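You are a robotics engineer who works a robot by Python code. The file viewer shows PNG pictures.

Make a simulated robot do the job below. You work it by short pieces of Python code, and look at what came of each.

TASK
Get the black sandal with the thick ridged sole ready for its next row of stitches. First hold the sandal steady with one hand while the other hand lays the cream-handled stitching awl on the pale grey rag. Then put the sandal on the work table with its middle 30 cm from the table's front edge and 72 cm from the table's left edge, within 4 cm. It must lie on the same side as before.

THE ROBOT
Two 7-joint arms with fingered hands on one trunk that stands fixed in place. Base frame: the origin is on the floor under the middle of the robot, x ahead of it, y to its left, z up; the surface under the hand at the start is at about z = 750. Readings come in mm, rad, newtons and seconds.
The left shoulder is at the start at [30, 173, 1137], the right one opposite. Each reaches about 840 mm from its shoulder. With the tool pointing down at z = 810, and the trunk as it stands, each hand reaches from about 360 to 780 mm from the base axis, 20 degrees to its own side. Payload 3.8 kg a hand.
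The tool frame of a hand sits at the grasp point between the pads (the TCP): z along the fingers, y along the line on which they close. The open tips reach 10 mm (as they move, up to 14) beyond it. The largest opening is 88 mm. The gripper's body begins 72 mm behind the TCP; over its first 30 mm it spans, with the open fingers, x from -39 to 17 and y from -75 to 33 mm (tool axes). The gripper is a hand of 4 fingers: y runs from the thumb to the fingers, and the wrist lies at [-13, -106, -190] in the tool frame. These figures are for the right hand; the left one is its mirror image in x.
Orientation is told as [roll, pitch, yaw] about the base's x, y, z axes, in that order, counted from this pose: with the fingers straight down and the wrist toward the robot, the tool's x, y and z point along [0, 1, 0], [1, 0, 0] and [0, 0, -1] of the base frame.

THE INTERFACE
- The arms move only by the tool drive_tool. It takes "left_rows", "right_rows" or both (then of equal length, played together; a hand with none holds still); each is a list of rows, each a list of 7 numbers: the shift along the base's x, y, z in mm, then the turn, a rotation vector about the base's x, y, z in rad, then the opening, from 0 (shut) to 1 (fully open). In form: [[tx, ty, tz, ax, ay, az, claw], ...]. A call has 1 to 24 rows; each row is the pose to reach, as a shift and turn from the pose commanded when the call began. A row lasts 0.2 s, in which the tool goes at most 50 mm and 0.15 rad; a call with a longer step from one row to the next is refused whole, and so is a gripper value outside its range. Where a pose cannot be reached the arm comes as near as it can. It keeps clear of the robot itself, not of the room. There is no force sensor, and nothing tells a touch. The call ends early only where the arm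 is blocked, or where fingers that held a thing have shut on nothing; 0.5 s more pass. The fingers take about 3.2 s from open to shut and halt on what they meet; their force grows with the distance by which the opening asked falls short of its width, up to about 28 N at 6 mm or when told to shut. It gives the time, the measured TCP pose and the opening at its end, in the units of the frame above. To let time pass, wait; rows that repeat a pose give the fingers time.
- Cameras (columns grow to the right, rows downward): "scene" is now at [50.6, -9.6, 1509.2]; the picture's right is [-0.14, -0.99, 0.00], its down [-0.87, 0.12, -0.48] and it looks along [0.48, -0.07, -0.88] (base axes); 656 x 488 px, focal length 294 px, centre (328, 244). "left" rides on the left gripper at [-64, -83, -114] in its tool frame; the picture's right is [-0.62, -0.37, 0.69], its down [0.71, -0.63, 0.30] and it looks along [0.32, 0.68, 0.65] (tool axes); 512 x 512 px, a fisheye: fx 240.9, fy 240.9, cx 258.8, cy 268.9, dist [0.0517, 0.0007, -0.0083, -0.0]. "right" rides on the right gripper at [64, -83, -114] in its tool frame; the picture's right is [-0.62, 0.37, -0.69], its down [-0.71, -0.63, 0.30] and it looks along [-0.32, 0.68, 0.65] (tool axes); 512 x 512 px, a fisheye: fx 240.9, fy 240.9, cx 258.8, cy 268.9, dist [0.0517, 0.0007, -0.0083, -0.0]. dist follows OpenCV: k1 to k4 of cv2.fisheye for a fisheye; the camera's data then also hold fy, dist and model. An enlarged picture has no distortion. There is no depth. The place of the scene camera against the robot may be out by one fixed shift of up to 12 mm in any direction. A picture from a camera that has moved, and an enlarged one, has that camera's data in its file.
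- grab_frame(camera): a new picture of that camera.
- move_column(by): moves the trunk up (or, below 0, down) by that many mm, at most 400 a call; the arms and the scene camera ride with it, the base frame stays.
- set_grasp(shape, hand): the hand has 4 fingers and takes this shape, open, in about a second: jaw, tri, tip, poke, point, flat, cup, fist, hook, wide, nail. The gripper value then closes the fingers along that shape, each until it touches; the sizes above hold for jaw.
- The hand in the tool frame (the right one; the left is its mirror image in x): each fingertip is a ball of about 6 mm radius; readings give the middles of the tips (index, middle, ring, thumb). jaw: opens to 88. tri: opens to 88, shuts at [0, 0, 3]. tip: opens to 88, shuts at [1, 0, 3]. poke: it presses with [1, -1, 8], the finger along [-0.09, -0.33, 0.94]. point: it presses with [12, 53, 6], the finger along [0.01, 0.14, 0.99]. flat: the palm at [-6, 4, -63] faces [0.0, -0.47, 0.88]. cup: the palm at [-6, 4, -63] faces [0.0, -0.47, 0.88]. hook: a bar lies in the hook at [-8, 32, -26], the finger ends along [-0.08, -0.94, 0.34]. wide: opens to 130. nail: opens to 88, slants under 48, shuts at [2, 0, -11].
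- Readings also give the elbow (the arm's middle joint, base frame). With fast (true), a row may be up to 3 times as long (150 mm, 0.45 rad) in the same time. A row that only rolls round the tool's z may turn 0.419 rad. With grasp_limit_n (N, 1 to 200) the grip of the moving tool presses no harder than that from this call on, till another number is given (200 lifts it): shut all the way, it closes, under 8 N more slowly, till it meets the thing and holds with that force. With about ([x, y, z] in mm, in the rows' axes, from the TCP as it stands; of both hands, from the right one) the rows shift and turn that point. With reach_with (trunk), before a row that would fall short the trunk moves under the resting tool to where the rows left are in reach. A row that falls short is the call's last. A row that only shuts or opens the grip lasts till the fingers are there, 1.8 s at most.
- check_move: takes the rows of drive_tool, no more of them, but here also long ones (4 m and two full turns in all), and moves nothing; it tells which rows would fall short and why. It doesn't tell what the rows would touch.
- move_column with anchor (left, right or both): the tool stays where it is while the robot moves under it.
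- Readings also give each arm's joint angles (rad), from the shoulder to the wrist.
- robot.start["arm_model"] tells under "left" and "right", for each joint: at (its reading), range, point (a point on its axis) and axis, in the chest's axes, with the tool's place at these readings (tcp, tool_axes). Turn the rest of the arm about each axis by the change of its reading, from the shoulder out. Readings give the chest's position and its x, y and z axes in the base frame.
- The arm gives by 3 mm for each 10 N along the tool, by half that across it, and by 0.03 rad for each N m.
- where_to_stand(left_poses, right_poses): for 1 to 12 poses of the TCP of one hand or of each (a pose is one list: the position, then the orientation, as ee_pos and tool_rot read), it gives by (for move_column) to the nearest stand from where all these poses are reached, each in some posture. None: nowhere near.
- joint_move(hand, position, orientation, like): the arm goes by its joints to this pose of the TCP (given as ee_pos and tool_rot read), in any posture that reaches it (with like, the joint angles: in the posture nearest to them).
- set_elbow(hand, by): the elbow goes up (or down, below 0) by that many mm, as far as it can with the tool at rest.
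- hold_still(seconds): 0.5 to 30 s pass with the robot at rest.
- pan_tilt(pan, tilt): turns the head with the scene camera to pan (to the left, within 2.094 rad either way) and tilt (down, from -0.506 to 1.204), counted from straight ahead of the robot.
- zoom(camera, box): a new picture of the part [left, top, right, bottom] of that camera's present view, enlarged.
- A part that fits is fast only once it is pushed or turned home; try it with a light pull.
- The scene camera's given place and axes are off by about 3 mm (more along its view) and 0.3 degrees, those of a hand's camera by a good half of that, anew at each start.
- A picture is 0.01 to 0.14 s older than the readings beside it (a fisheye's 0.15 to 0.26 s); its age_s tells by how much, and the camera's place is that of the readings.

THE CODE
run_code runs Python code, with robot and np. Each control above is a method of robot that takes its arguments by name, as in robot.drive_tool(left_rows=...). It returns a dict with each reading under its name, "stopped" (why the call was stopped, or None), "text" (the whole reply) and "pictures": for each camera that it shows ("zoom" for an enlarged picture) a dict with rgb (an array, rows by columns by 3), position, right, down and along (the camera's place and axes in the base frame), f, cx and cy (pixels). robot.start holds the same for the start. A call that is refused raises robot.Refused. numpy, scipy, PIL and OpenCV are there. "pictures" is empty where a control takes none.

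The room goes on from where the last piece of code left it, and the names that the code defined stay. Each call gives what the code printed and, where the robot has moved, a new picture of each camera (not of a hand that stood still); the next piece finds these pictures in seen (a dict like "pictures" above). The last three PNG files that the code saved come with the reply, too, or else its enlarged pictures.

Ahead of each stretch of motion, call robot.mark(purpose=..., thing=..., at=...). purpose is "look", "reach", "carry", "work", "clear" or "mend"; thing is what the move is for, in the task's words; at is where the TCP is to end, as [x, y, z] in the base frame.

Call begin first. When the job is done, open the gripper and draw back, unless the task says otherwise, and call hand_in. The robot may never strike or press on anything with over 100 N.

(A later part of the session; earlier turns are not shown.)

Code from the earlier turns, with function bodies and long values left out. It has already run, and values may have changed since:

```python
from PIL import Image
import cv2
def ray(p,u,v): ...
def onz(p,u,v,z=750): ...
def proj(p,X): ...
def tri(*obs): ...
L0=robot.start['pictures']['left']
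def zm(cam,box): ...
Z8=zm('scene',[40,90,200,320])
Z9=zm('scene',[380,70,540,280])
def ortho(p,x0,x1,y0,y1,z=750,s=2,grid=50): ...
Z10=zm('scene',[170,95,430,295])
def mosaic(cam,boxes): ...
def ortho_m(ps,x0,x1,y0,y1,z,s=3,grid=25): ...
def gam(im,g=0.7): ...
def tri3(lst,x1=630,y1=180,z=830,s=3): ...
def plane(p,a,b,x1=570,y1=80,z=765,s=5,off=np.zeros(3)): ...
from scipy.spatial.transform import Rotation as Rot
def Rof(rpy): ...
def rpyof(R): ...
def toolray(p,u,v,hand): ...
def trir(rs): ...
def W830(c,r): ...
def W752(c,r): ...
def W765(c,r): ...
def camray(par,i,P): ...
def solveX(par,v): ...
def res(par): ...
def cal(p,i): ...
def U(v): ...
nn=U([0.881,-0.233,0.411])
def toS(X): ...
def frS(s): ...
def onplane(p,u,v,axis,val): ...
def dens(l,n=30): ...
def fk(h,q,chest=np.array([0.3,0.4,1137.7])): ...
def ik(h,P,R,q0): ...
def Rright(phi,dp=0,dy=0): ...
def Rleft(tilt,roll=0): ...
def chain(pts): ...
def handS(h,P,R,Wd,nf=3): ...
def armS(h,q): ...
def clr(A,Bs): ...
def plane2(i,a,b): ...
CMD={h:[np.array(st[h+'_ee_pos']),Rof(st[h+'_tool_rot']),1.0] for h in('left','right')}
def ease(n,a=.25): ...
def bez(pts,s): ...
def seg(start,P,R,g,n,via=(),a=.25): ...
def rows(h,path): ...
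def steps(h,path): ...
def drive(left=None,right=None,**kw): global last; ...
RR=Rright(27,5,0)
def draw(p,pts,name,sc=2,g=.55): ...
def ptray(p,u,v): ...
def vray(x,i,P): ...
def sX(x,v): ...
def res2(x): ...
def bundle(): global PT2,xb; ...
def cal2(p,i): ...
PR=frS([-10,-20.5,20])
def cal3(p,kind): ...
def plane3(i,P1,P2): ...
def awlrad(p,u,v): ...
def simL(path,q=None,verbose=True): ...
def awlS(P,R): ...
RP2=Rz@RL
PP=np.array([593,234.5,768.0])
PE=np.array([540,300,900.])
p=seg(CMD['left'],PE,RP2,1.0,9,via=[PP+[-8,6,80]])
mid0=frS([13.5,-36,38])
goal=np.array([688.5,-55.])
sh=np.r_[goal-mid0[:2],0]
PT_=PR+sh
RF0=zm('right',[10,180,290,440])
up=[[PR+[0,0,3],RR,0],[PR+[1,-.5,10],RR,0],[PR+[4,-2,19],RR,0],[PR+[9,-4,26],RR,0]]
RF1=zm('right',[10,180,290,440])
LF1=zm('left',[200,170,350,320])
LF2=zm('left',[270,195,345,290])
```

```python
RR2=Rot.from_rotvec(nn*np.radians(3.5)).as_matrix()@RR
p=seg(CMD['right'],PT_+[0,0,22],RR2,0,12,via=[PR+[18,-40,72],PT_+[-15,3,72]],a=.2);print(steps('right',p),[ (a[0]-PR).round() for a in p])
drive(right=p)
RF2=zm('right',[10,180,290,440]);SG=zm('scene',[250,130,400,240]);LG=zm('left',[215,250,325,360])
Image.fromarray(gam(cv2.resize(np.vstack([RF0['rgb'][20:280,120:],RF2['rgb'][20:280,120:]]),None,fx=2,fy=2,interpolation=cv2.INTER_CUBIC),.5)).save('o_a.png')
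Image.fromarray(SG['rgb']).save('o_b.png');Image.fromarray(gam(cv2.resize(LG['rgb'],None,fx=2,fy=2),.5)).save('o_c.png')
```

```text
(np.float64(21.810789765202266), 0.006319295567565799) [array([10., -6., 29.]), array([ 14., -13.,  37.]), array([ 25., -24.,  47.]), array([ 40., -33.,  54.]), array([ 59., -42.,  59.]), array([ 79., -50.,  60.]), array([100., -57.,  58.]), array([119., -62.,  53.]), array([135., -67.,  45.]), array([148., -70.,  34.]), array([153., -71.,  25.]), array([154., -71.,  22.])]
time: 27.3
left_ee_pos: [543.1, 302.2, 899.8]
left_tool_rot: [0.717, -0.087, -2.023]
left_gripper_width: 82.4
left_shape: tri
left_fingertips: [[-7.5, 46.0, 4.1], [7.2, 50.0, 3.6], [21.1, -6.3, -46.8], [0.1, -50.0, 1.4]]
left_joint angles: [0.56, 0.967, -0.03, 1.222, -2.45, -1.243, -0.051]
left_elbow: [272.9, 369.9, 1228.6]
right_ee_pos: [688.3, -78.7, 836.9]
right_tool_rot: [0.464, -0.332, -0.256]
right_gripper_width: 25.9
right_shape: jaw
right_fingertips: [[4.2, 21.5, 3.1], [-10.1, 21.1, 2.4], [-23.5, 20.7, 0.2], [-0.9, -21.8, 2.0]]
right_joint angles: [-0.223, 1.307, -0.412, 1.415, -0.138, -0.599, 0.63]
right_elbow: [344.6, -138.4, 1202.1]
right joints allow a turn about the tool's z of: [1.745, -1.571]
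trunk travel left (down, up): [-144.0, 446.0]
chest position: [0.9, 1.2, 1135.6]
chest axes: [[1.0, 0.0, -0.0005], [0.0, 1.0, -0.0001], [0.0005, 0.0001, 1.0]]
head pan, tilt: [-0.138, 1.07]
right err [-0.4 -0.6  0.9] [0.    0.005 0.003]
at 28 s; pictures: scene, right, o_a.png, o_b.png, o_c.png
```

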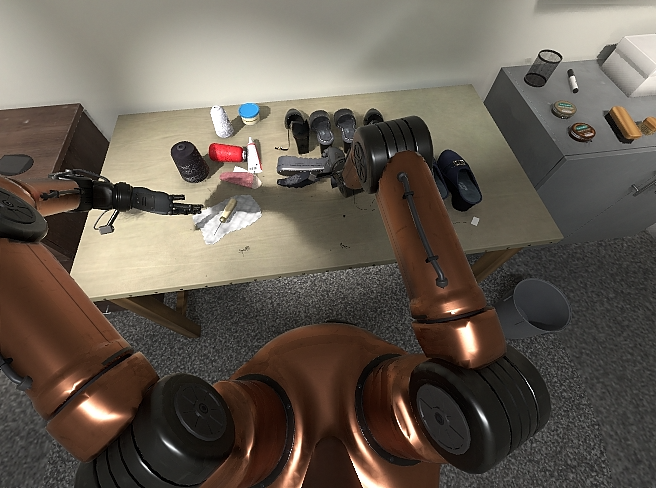

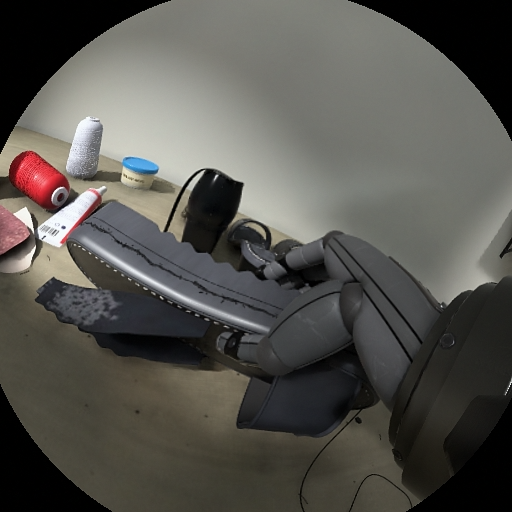

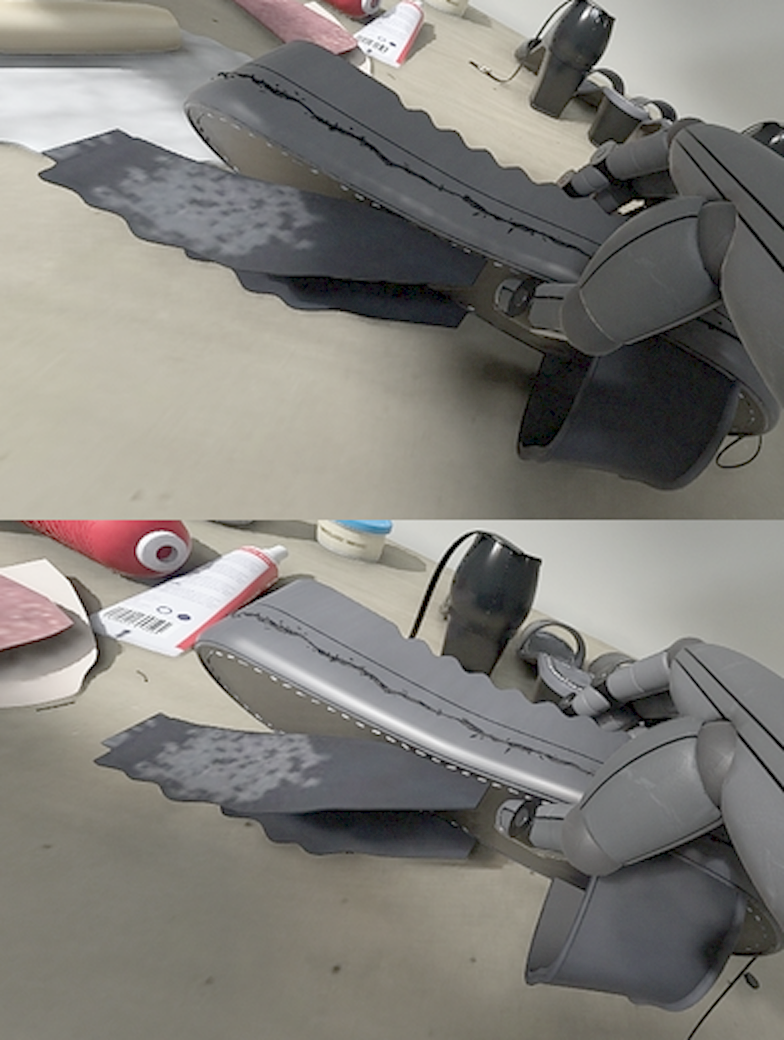

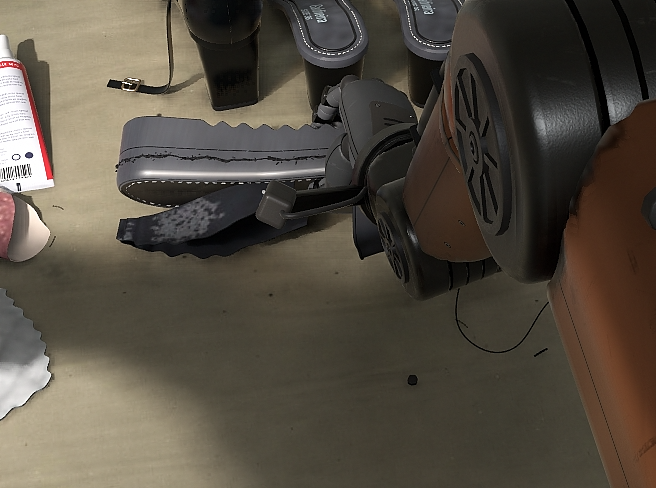

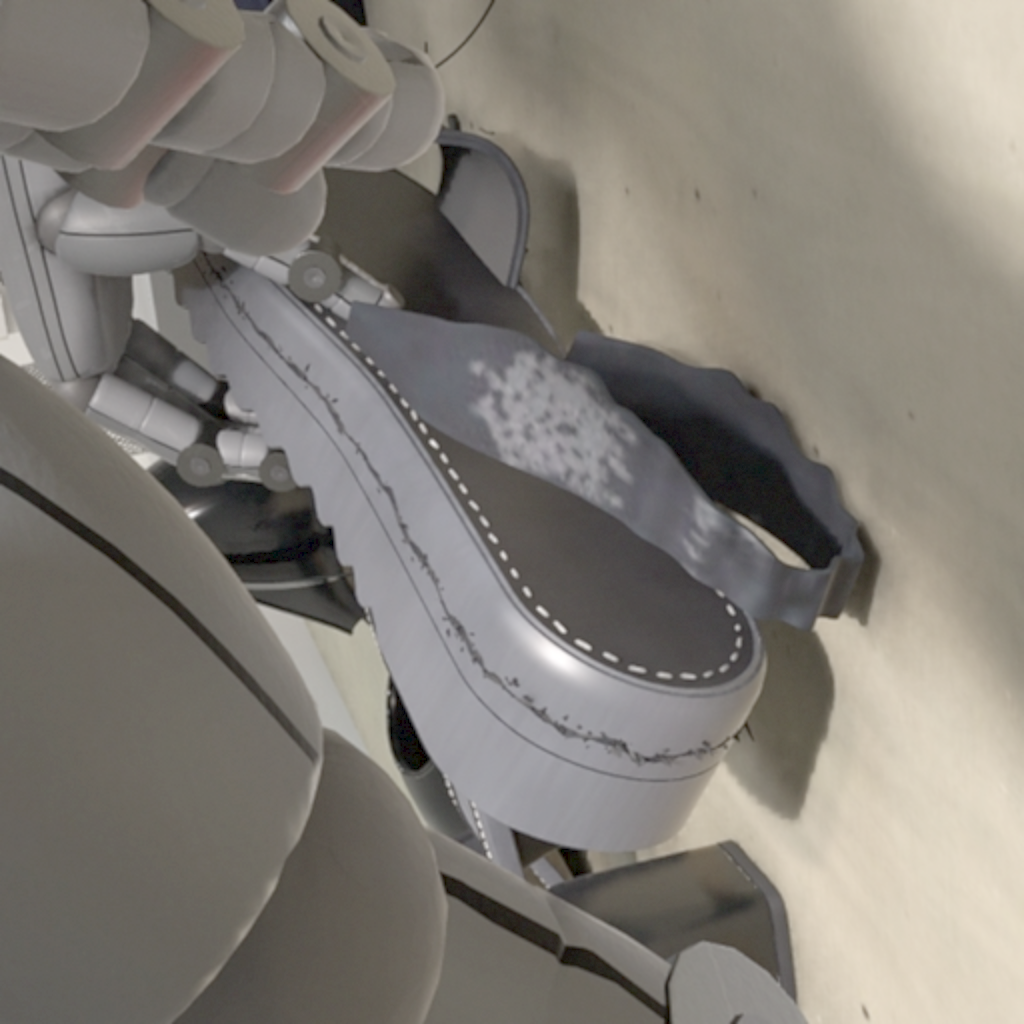

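```python
RR3=Rot.from_rotvec(nn*np.radians(3.0)).as_matrix()@RR;PD=PT_+[0,0,-1.0]
robot.mark(purpose='carry',thing='black sandal with the thick ridged sole',at=[float(v) for v in PD])
drive(right=seg(CMD['right'],PD,RR3,0,5,a=.4))
LG1=zm('left',[215,250,325,360])
PO=np.array([590,-170,960.])
robot.mark(purpose='clear',thing='black sandal with the thick ridged sole',at=[float(v) for v in PO])
drive(right=[[PD,RR3,58/88]])
LG2=zm('left',[215,250,325,360])
Image.fromarray(gam(np.hstack([LG1['rgb'],LG2['rgb']]),.5)).save('o_a.png')
```

```text
time: 29.0
left_ee_pos: [543.0, 302.2, 899.8]
left_tool_rot: [0.717, -0.087, -2.023]
left_gripper_width: 82.4
left_shape: tri
left_fingertips: [[-7.5, 46.0, 4.1], [7.2, 50.0, 3.6], [21.1, -6.3, -46.8], [0.1, -50.0, 1.4]]
left_joint angles: [0.562, 0.97, -0.03, 1.222, -2.45, -1.241, -0.052]
left_elbow: [272.9, 368.7, 1226.8]
right_ee_pos: [689.7, -78.6, 814.8]
right_tool_rot: [0.46, -0.334, -0.263]
right_gripper_width: 26.1
right_shape: jaw
right_fingertips: [[6.7, 20.3, 4.0], [-10.0, 21.8, 2.8], [-23.2, 22.0, -0.5], [-0.9, -21.8, 2.0]]
right_joint angles: [-0.223, 1.381, -0.44, 1.36, -0.12, -0.611, 0.658]
right_elbow: [347.1, -130.8, 1186.2]
right joints allow a turn about the tool's z of: [1.745, -1.571]
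trunk travel left (down, up): [-144.0, 446.0]
chest position: [0.7, 1.4, 1136.6]
chest axes: [[1.0, -0.0001, -0.0004], [0.0001, 1.0, -0.0003], [0.0004, 0.0003, 1.0]]
head pan, tilt: [-0.138, 1.07]
right err [ 1.  -0.5  1.8] [ 0.004  0.002 -0.002]
time: 30.3
left_ee_pos: [543.0, 302.2, 899.9]
left_tool_rot: [0.717, -0.087, -2.023]
left_gripper_width: 82.4
left_shape: tri
left_fingertips: [[-7.5, 46.0, 4.1], [7.2, 50.0, 3.6], [21.1, -6.3, -46.8], [0.1, -50.0, 1.4]]
left_joint angles: [0.562, 0.969, -0.03, 1.222, -2.45, -1.241, -0.052]
left_elbow: [271.2, 370.8, 1230.8]
right_ee_pos: [688.3, -77.5, 812.9]
right_tool_rot: [0.455, -0.334, -0.262]
right_gripper_width: 58.7
right_shape: jaw
right_fingertips: [[4.7, 34.8, 4.5], [-9.4, 35.4, 2.4], [-22.8, 35.6, 0.3], [-0.1, -36.3, 1.5]]
right_joint angles: [-0.229, 1.381, -0.443, 1.363, -0.112, -0.611, 0.651]
right_elbow: [348.2, -130.2, 1180.8]
right joints allow a turn about the tool's z of: [1.745, -1.571]
trunk travel left (down, up): [-144.0, 446.0]
chest position: [0.7, 1.2, 1136.5]
chest axes: [[1.0, 0.0, -0.0004], [0.0, 1.0, -0.0001], [0.0004, 0.0001, 1.0]]
head pan, tilt: [-0.138, 1.07]
right err [-0.4  0.6 -0.1] [-0.001  0.003 -0.003]
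at 30 s; pictures: scene, right, o_a.png
```

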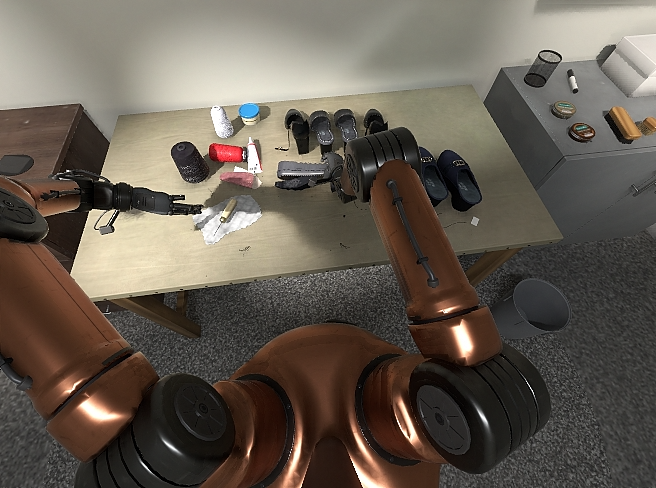

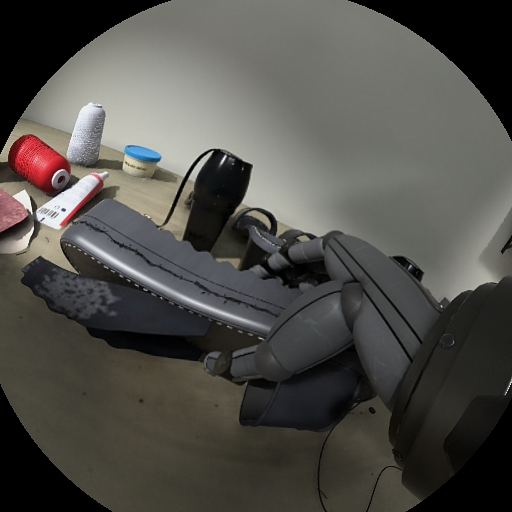

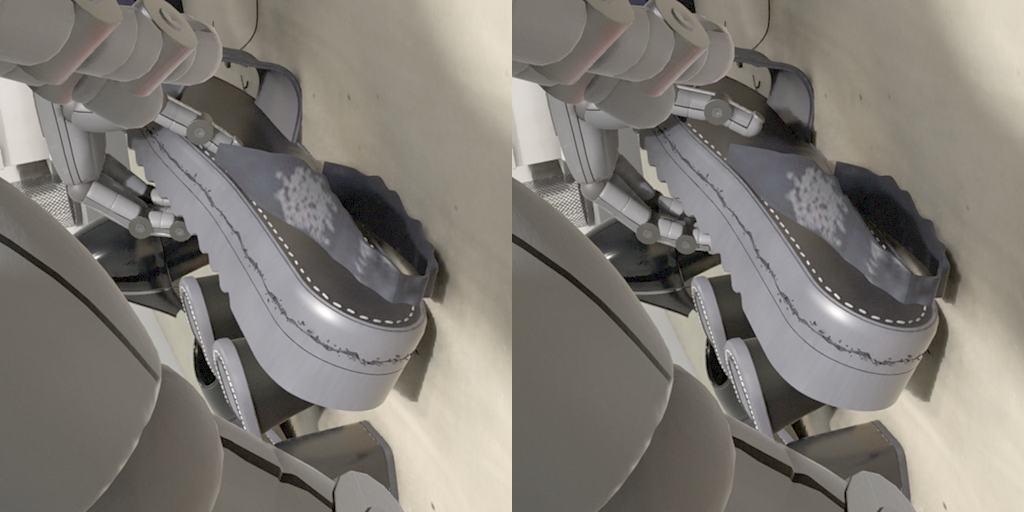

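```python
PO=np.array([570,-220,970.])
robot.mark(purpose='clear',thing='black sandal with the thick ridged sole',at=[float(v) for v in PO])
zb=Rright(22,5,0)[:,2]
p=seg(CMD['right'],PO,RR3,1.0,11,via=[PD-70*zb,PD-135*zb])
for i,a in enumerate(p): a[2]=58/88+(1-58/88)*np.clip((i-2)/7,0,1)
print(steps('right',p))
drive(right=p)
SH=cal3(zm('scene',[265,140,375,220]),'s');SI=cal3(zm('scene',[170,95,430,295]),'s')
Image.fromarray(np.vstack([ortho(cal2(Z10,0),450,1000,-350,420,s=1.3),ortho(SI,450,1000,-350,420,s=1.3)])).save('o_a.png')
im=gam(ortho(SH,580,820,-220,110,z=790,s=3,grid=25));cv2.circle(im,(int((110-goal[1])*3),int((820-goal[0])*3)),120,(255,0,0),1);cv2.circle(im,(int((110-goal[1])*3),int((820-goal[0])*3)),4,(255,0,0),-1)
Image.fromarray(im).save('o_b.png')
draw(SH,[(PT2[k]+sh,(255,0,0)) for k in PT2 if k.startswith(('pk','seam','strap','speck'))],'o_c.png',g=.7)
```

```text
(np.float64(36.60059687524301), 2.8117161534485296e-16)
time: 32.9
left_ee_pos: [542.9, 302.1, 899.9]
left_tool_rot: [0.717, -0.087, -2.023]
left_gripper_width: 82.4
left_shape: tri
left_fingertips: [[-7.5, 46.0, 4.1], [7.2, 50.0, 3.6], [21.1, -6.3, -46.8], [0.1, -50.0, 1.4]]
left_joint angles: [0.562, 0.97, -0.03, 1.22, -2.449, -1.241, -0.052]
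left_elbow: [270.6, 367.3, 1228.5]
right_ee_pos: [569.0, -220.9, 971.5]
right_tool_rot: [0.455, -0.334, -0.262]
right_gripper_width: 87.7
right_shape: jaw
right_fingertips: [[5.0, 49.2, 2.3], [-8.7, 49.0, 4.0], [-22.9, 49.9, 0.0], [-0.1, -50.0, 1.1]]
right_joint angles: [-0.131, 0.686, -0.513, 2.059, -0.543, -0.733, 0.686]
right_elbow: [258.4, -240.7, 1358.4]
right joints allow a turn about the tool's z of: [3.665, -5.76]
trunk travel left (down, up): [-144.0, 446.0]
chest position: [0.3, 0.4, 1136.7]
chest axes: [[1.0, 0.0, -0.0003], [0.0, 1.0, -0.0001], [0.0003, 0.0001, 1.0]]
head pan, tilt: [-0.138, 1.07]
right err [-1.  -0.9  1.5] [-0.001  0.003 -0.003]
at 33 s; pictures: scene, right, o_a.png, o_b.png, o_c.png
```

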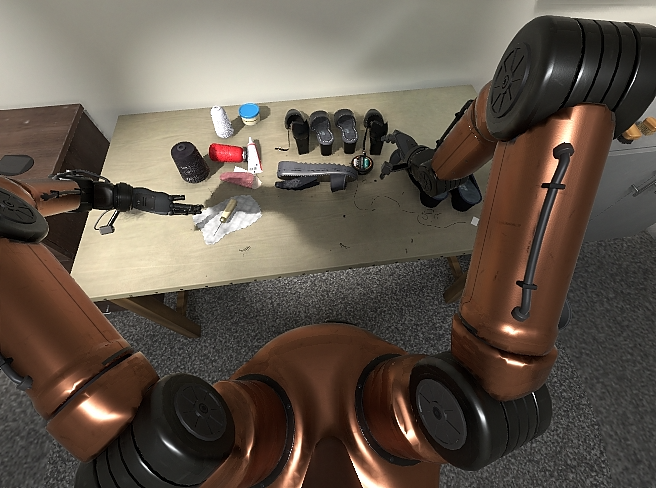

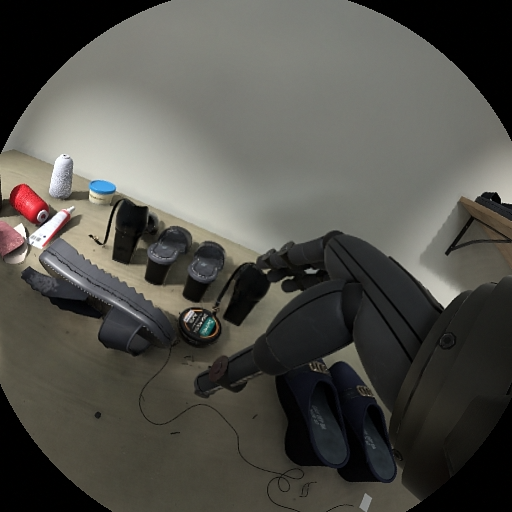

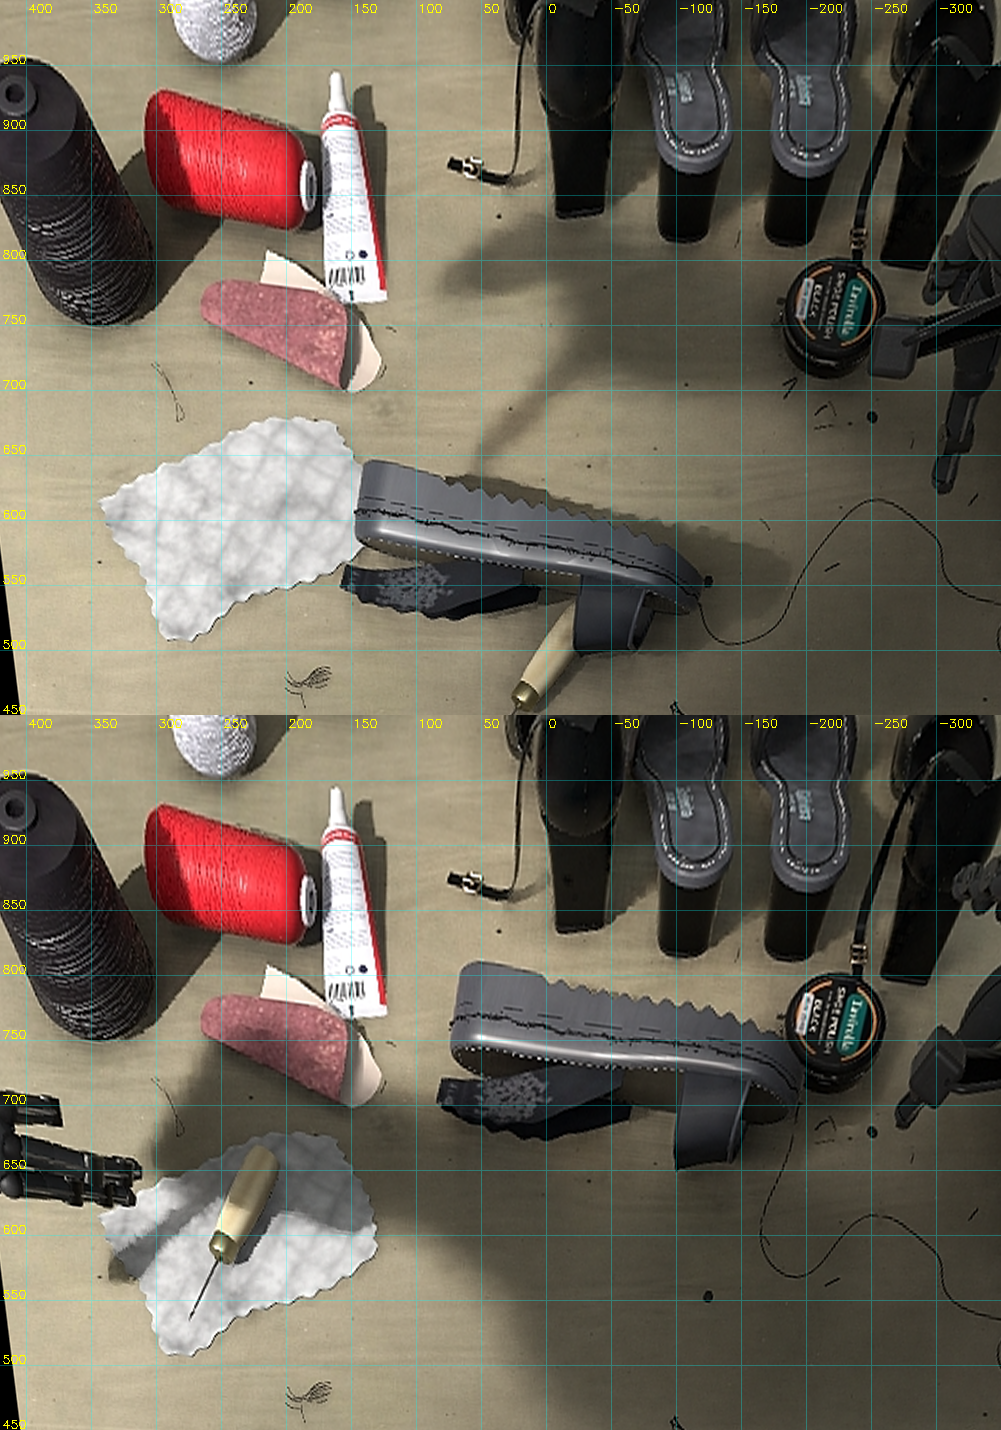

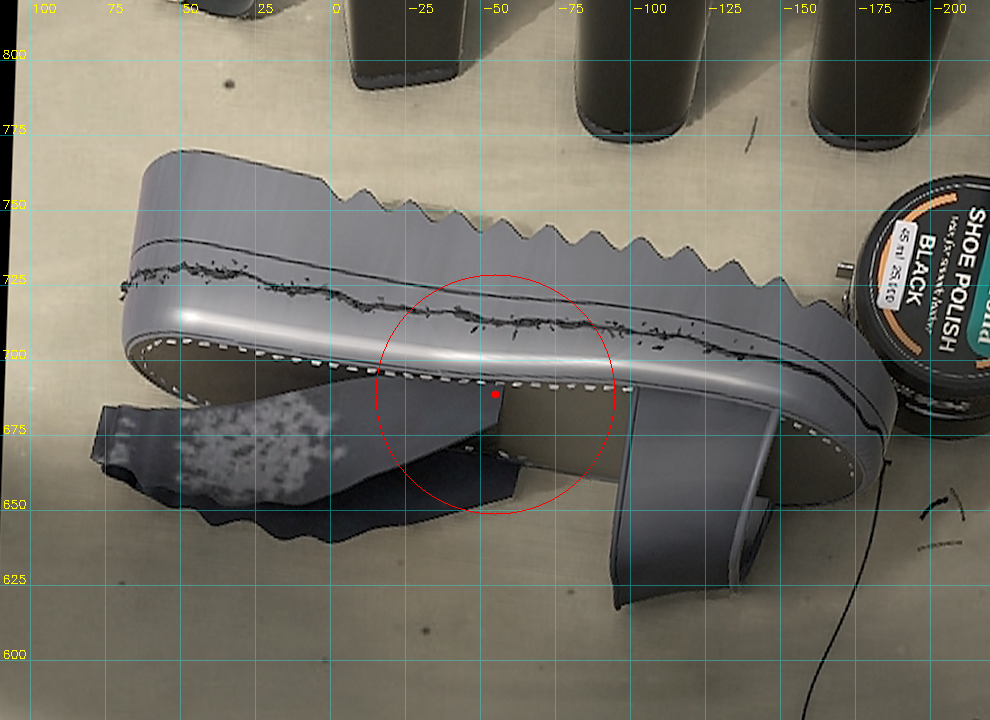

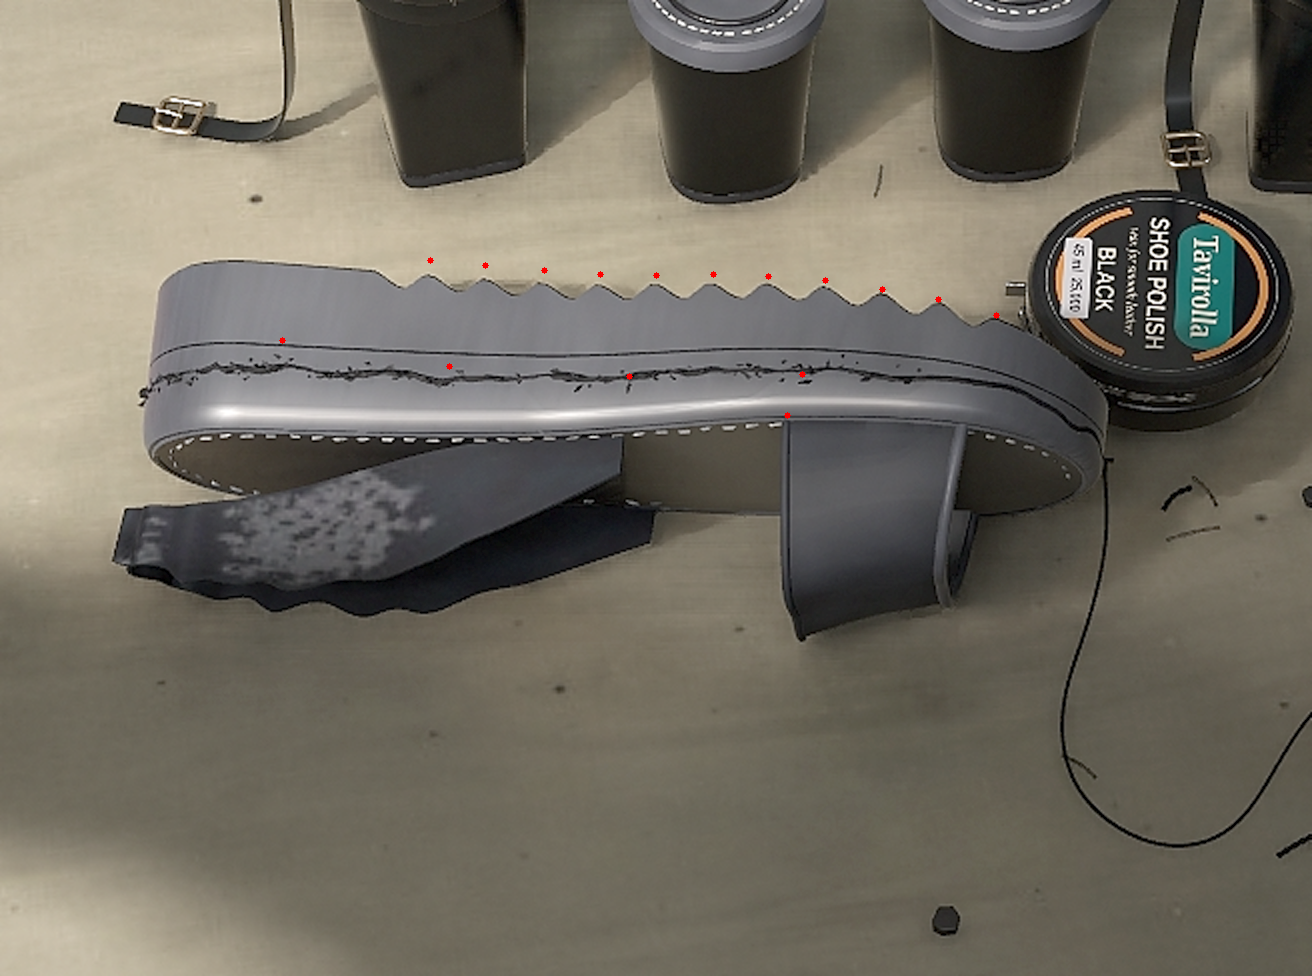

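Request:
hand_in()

```text
Handed in.
```

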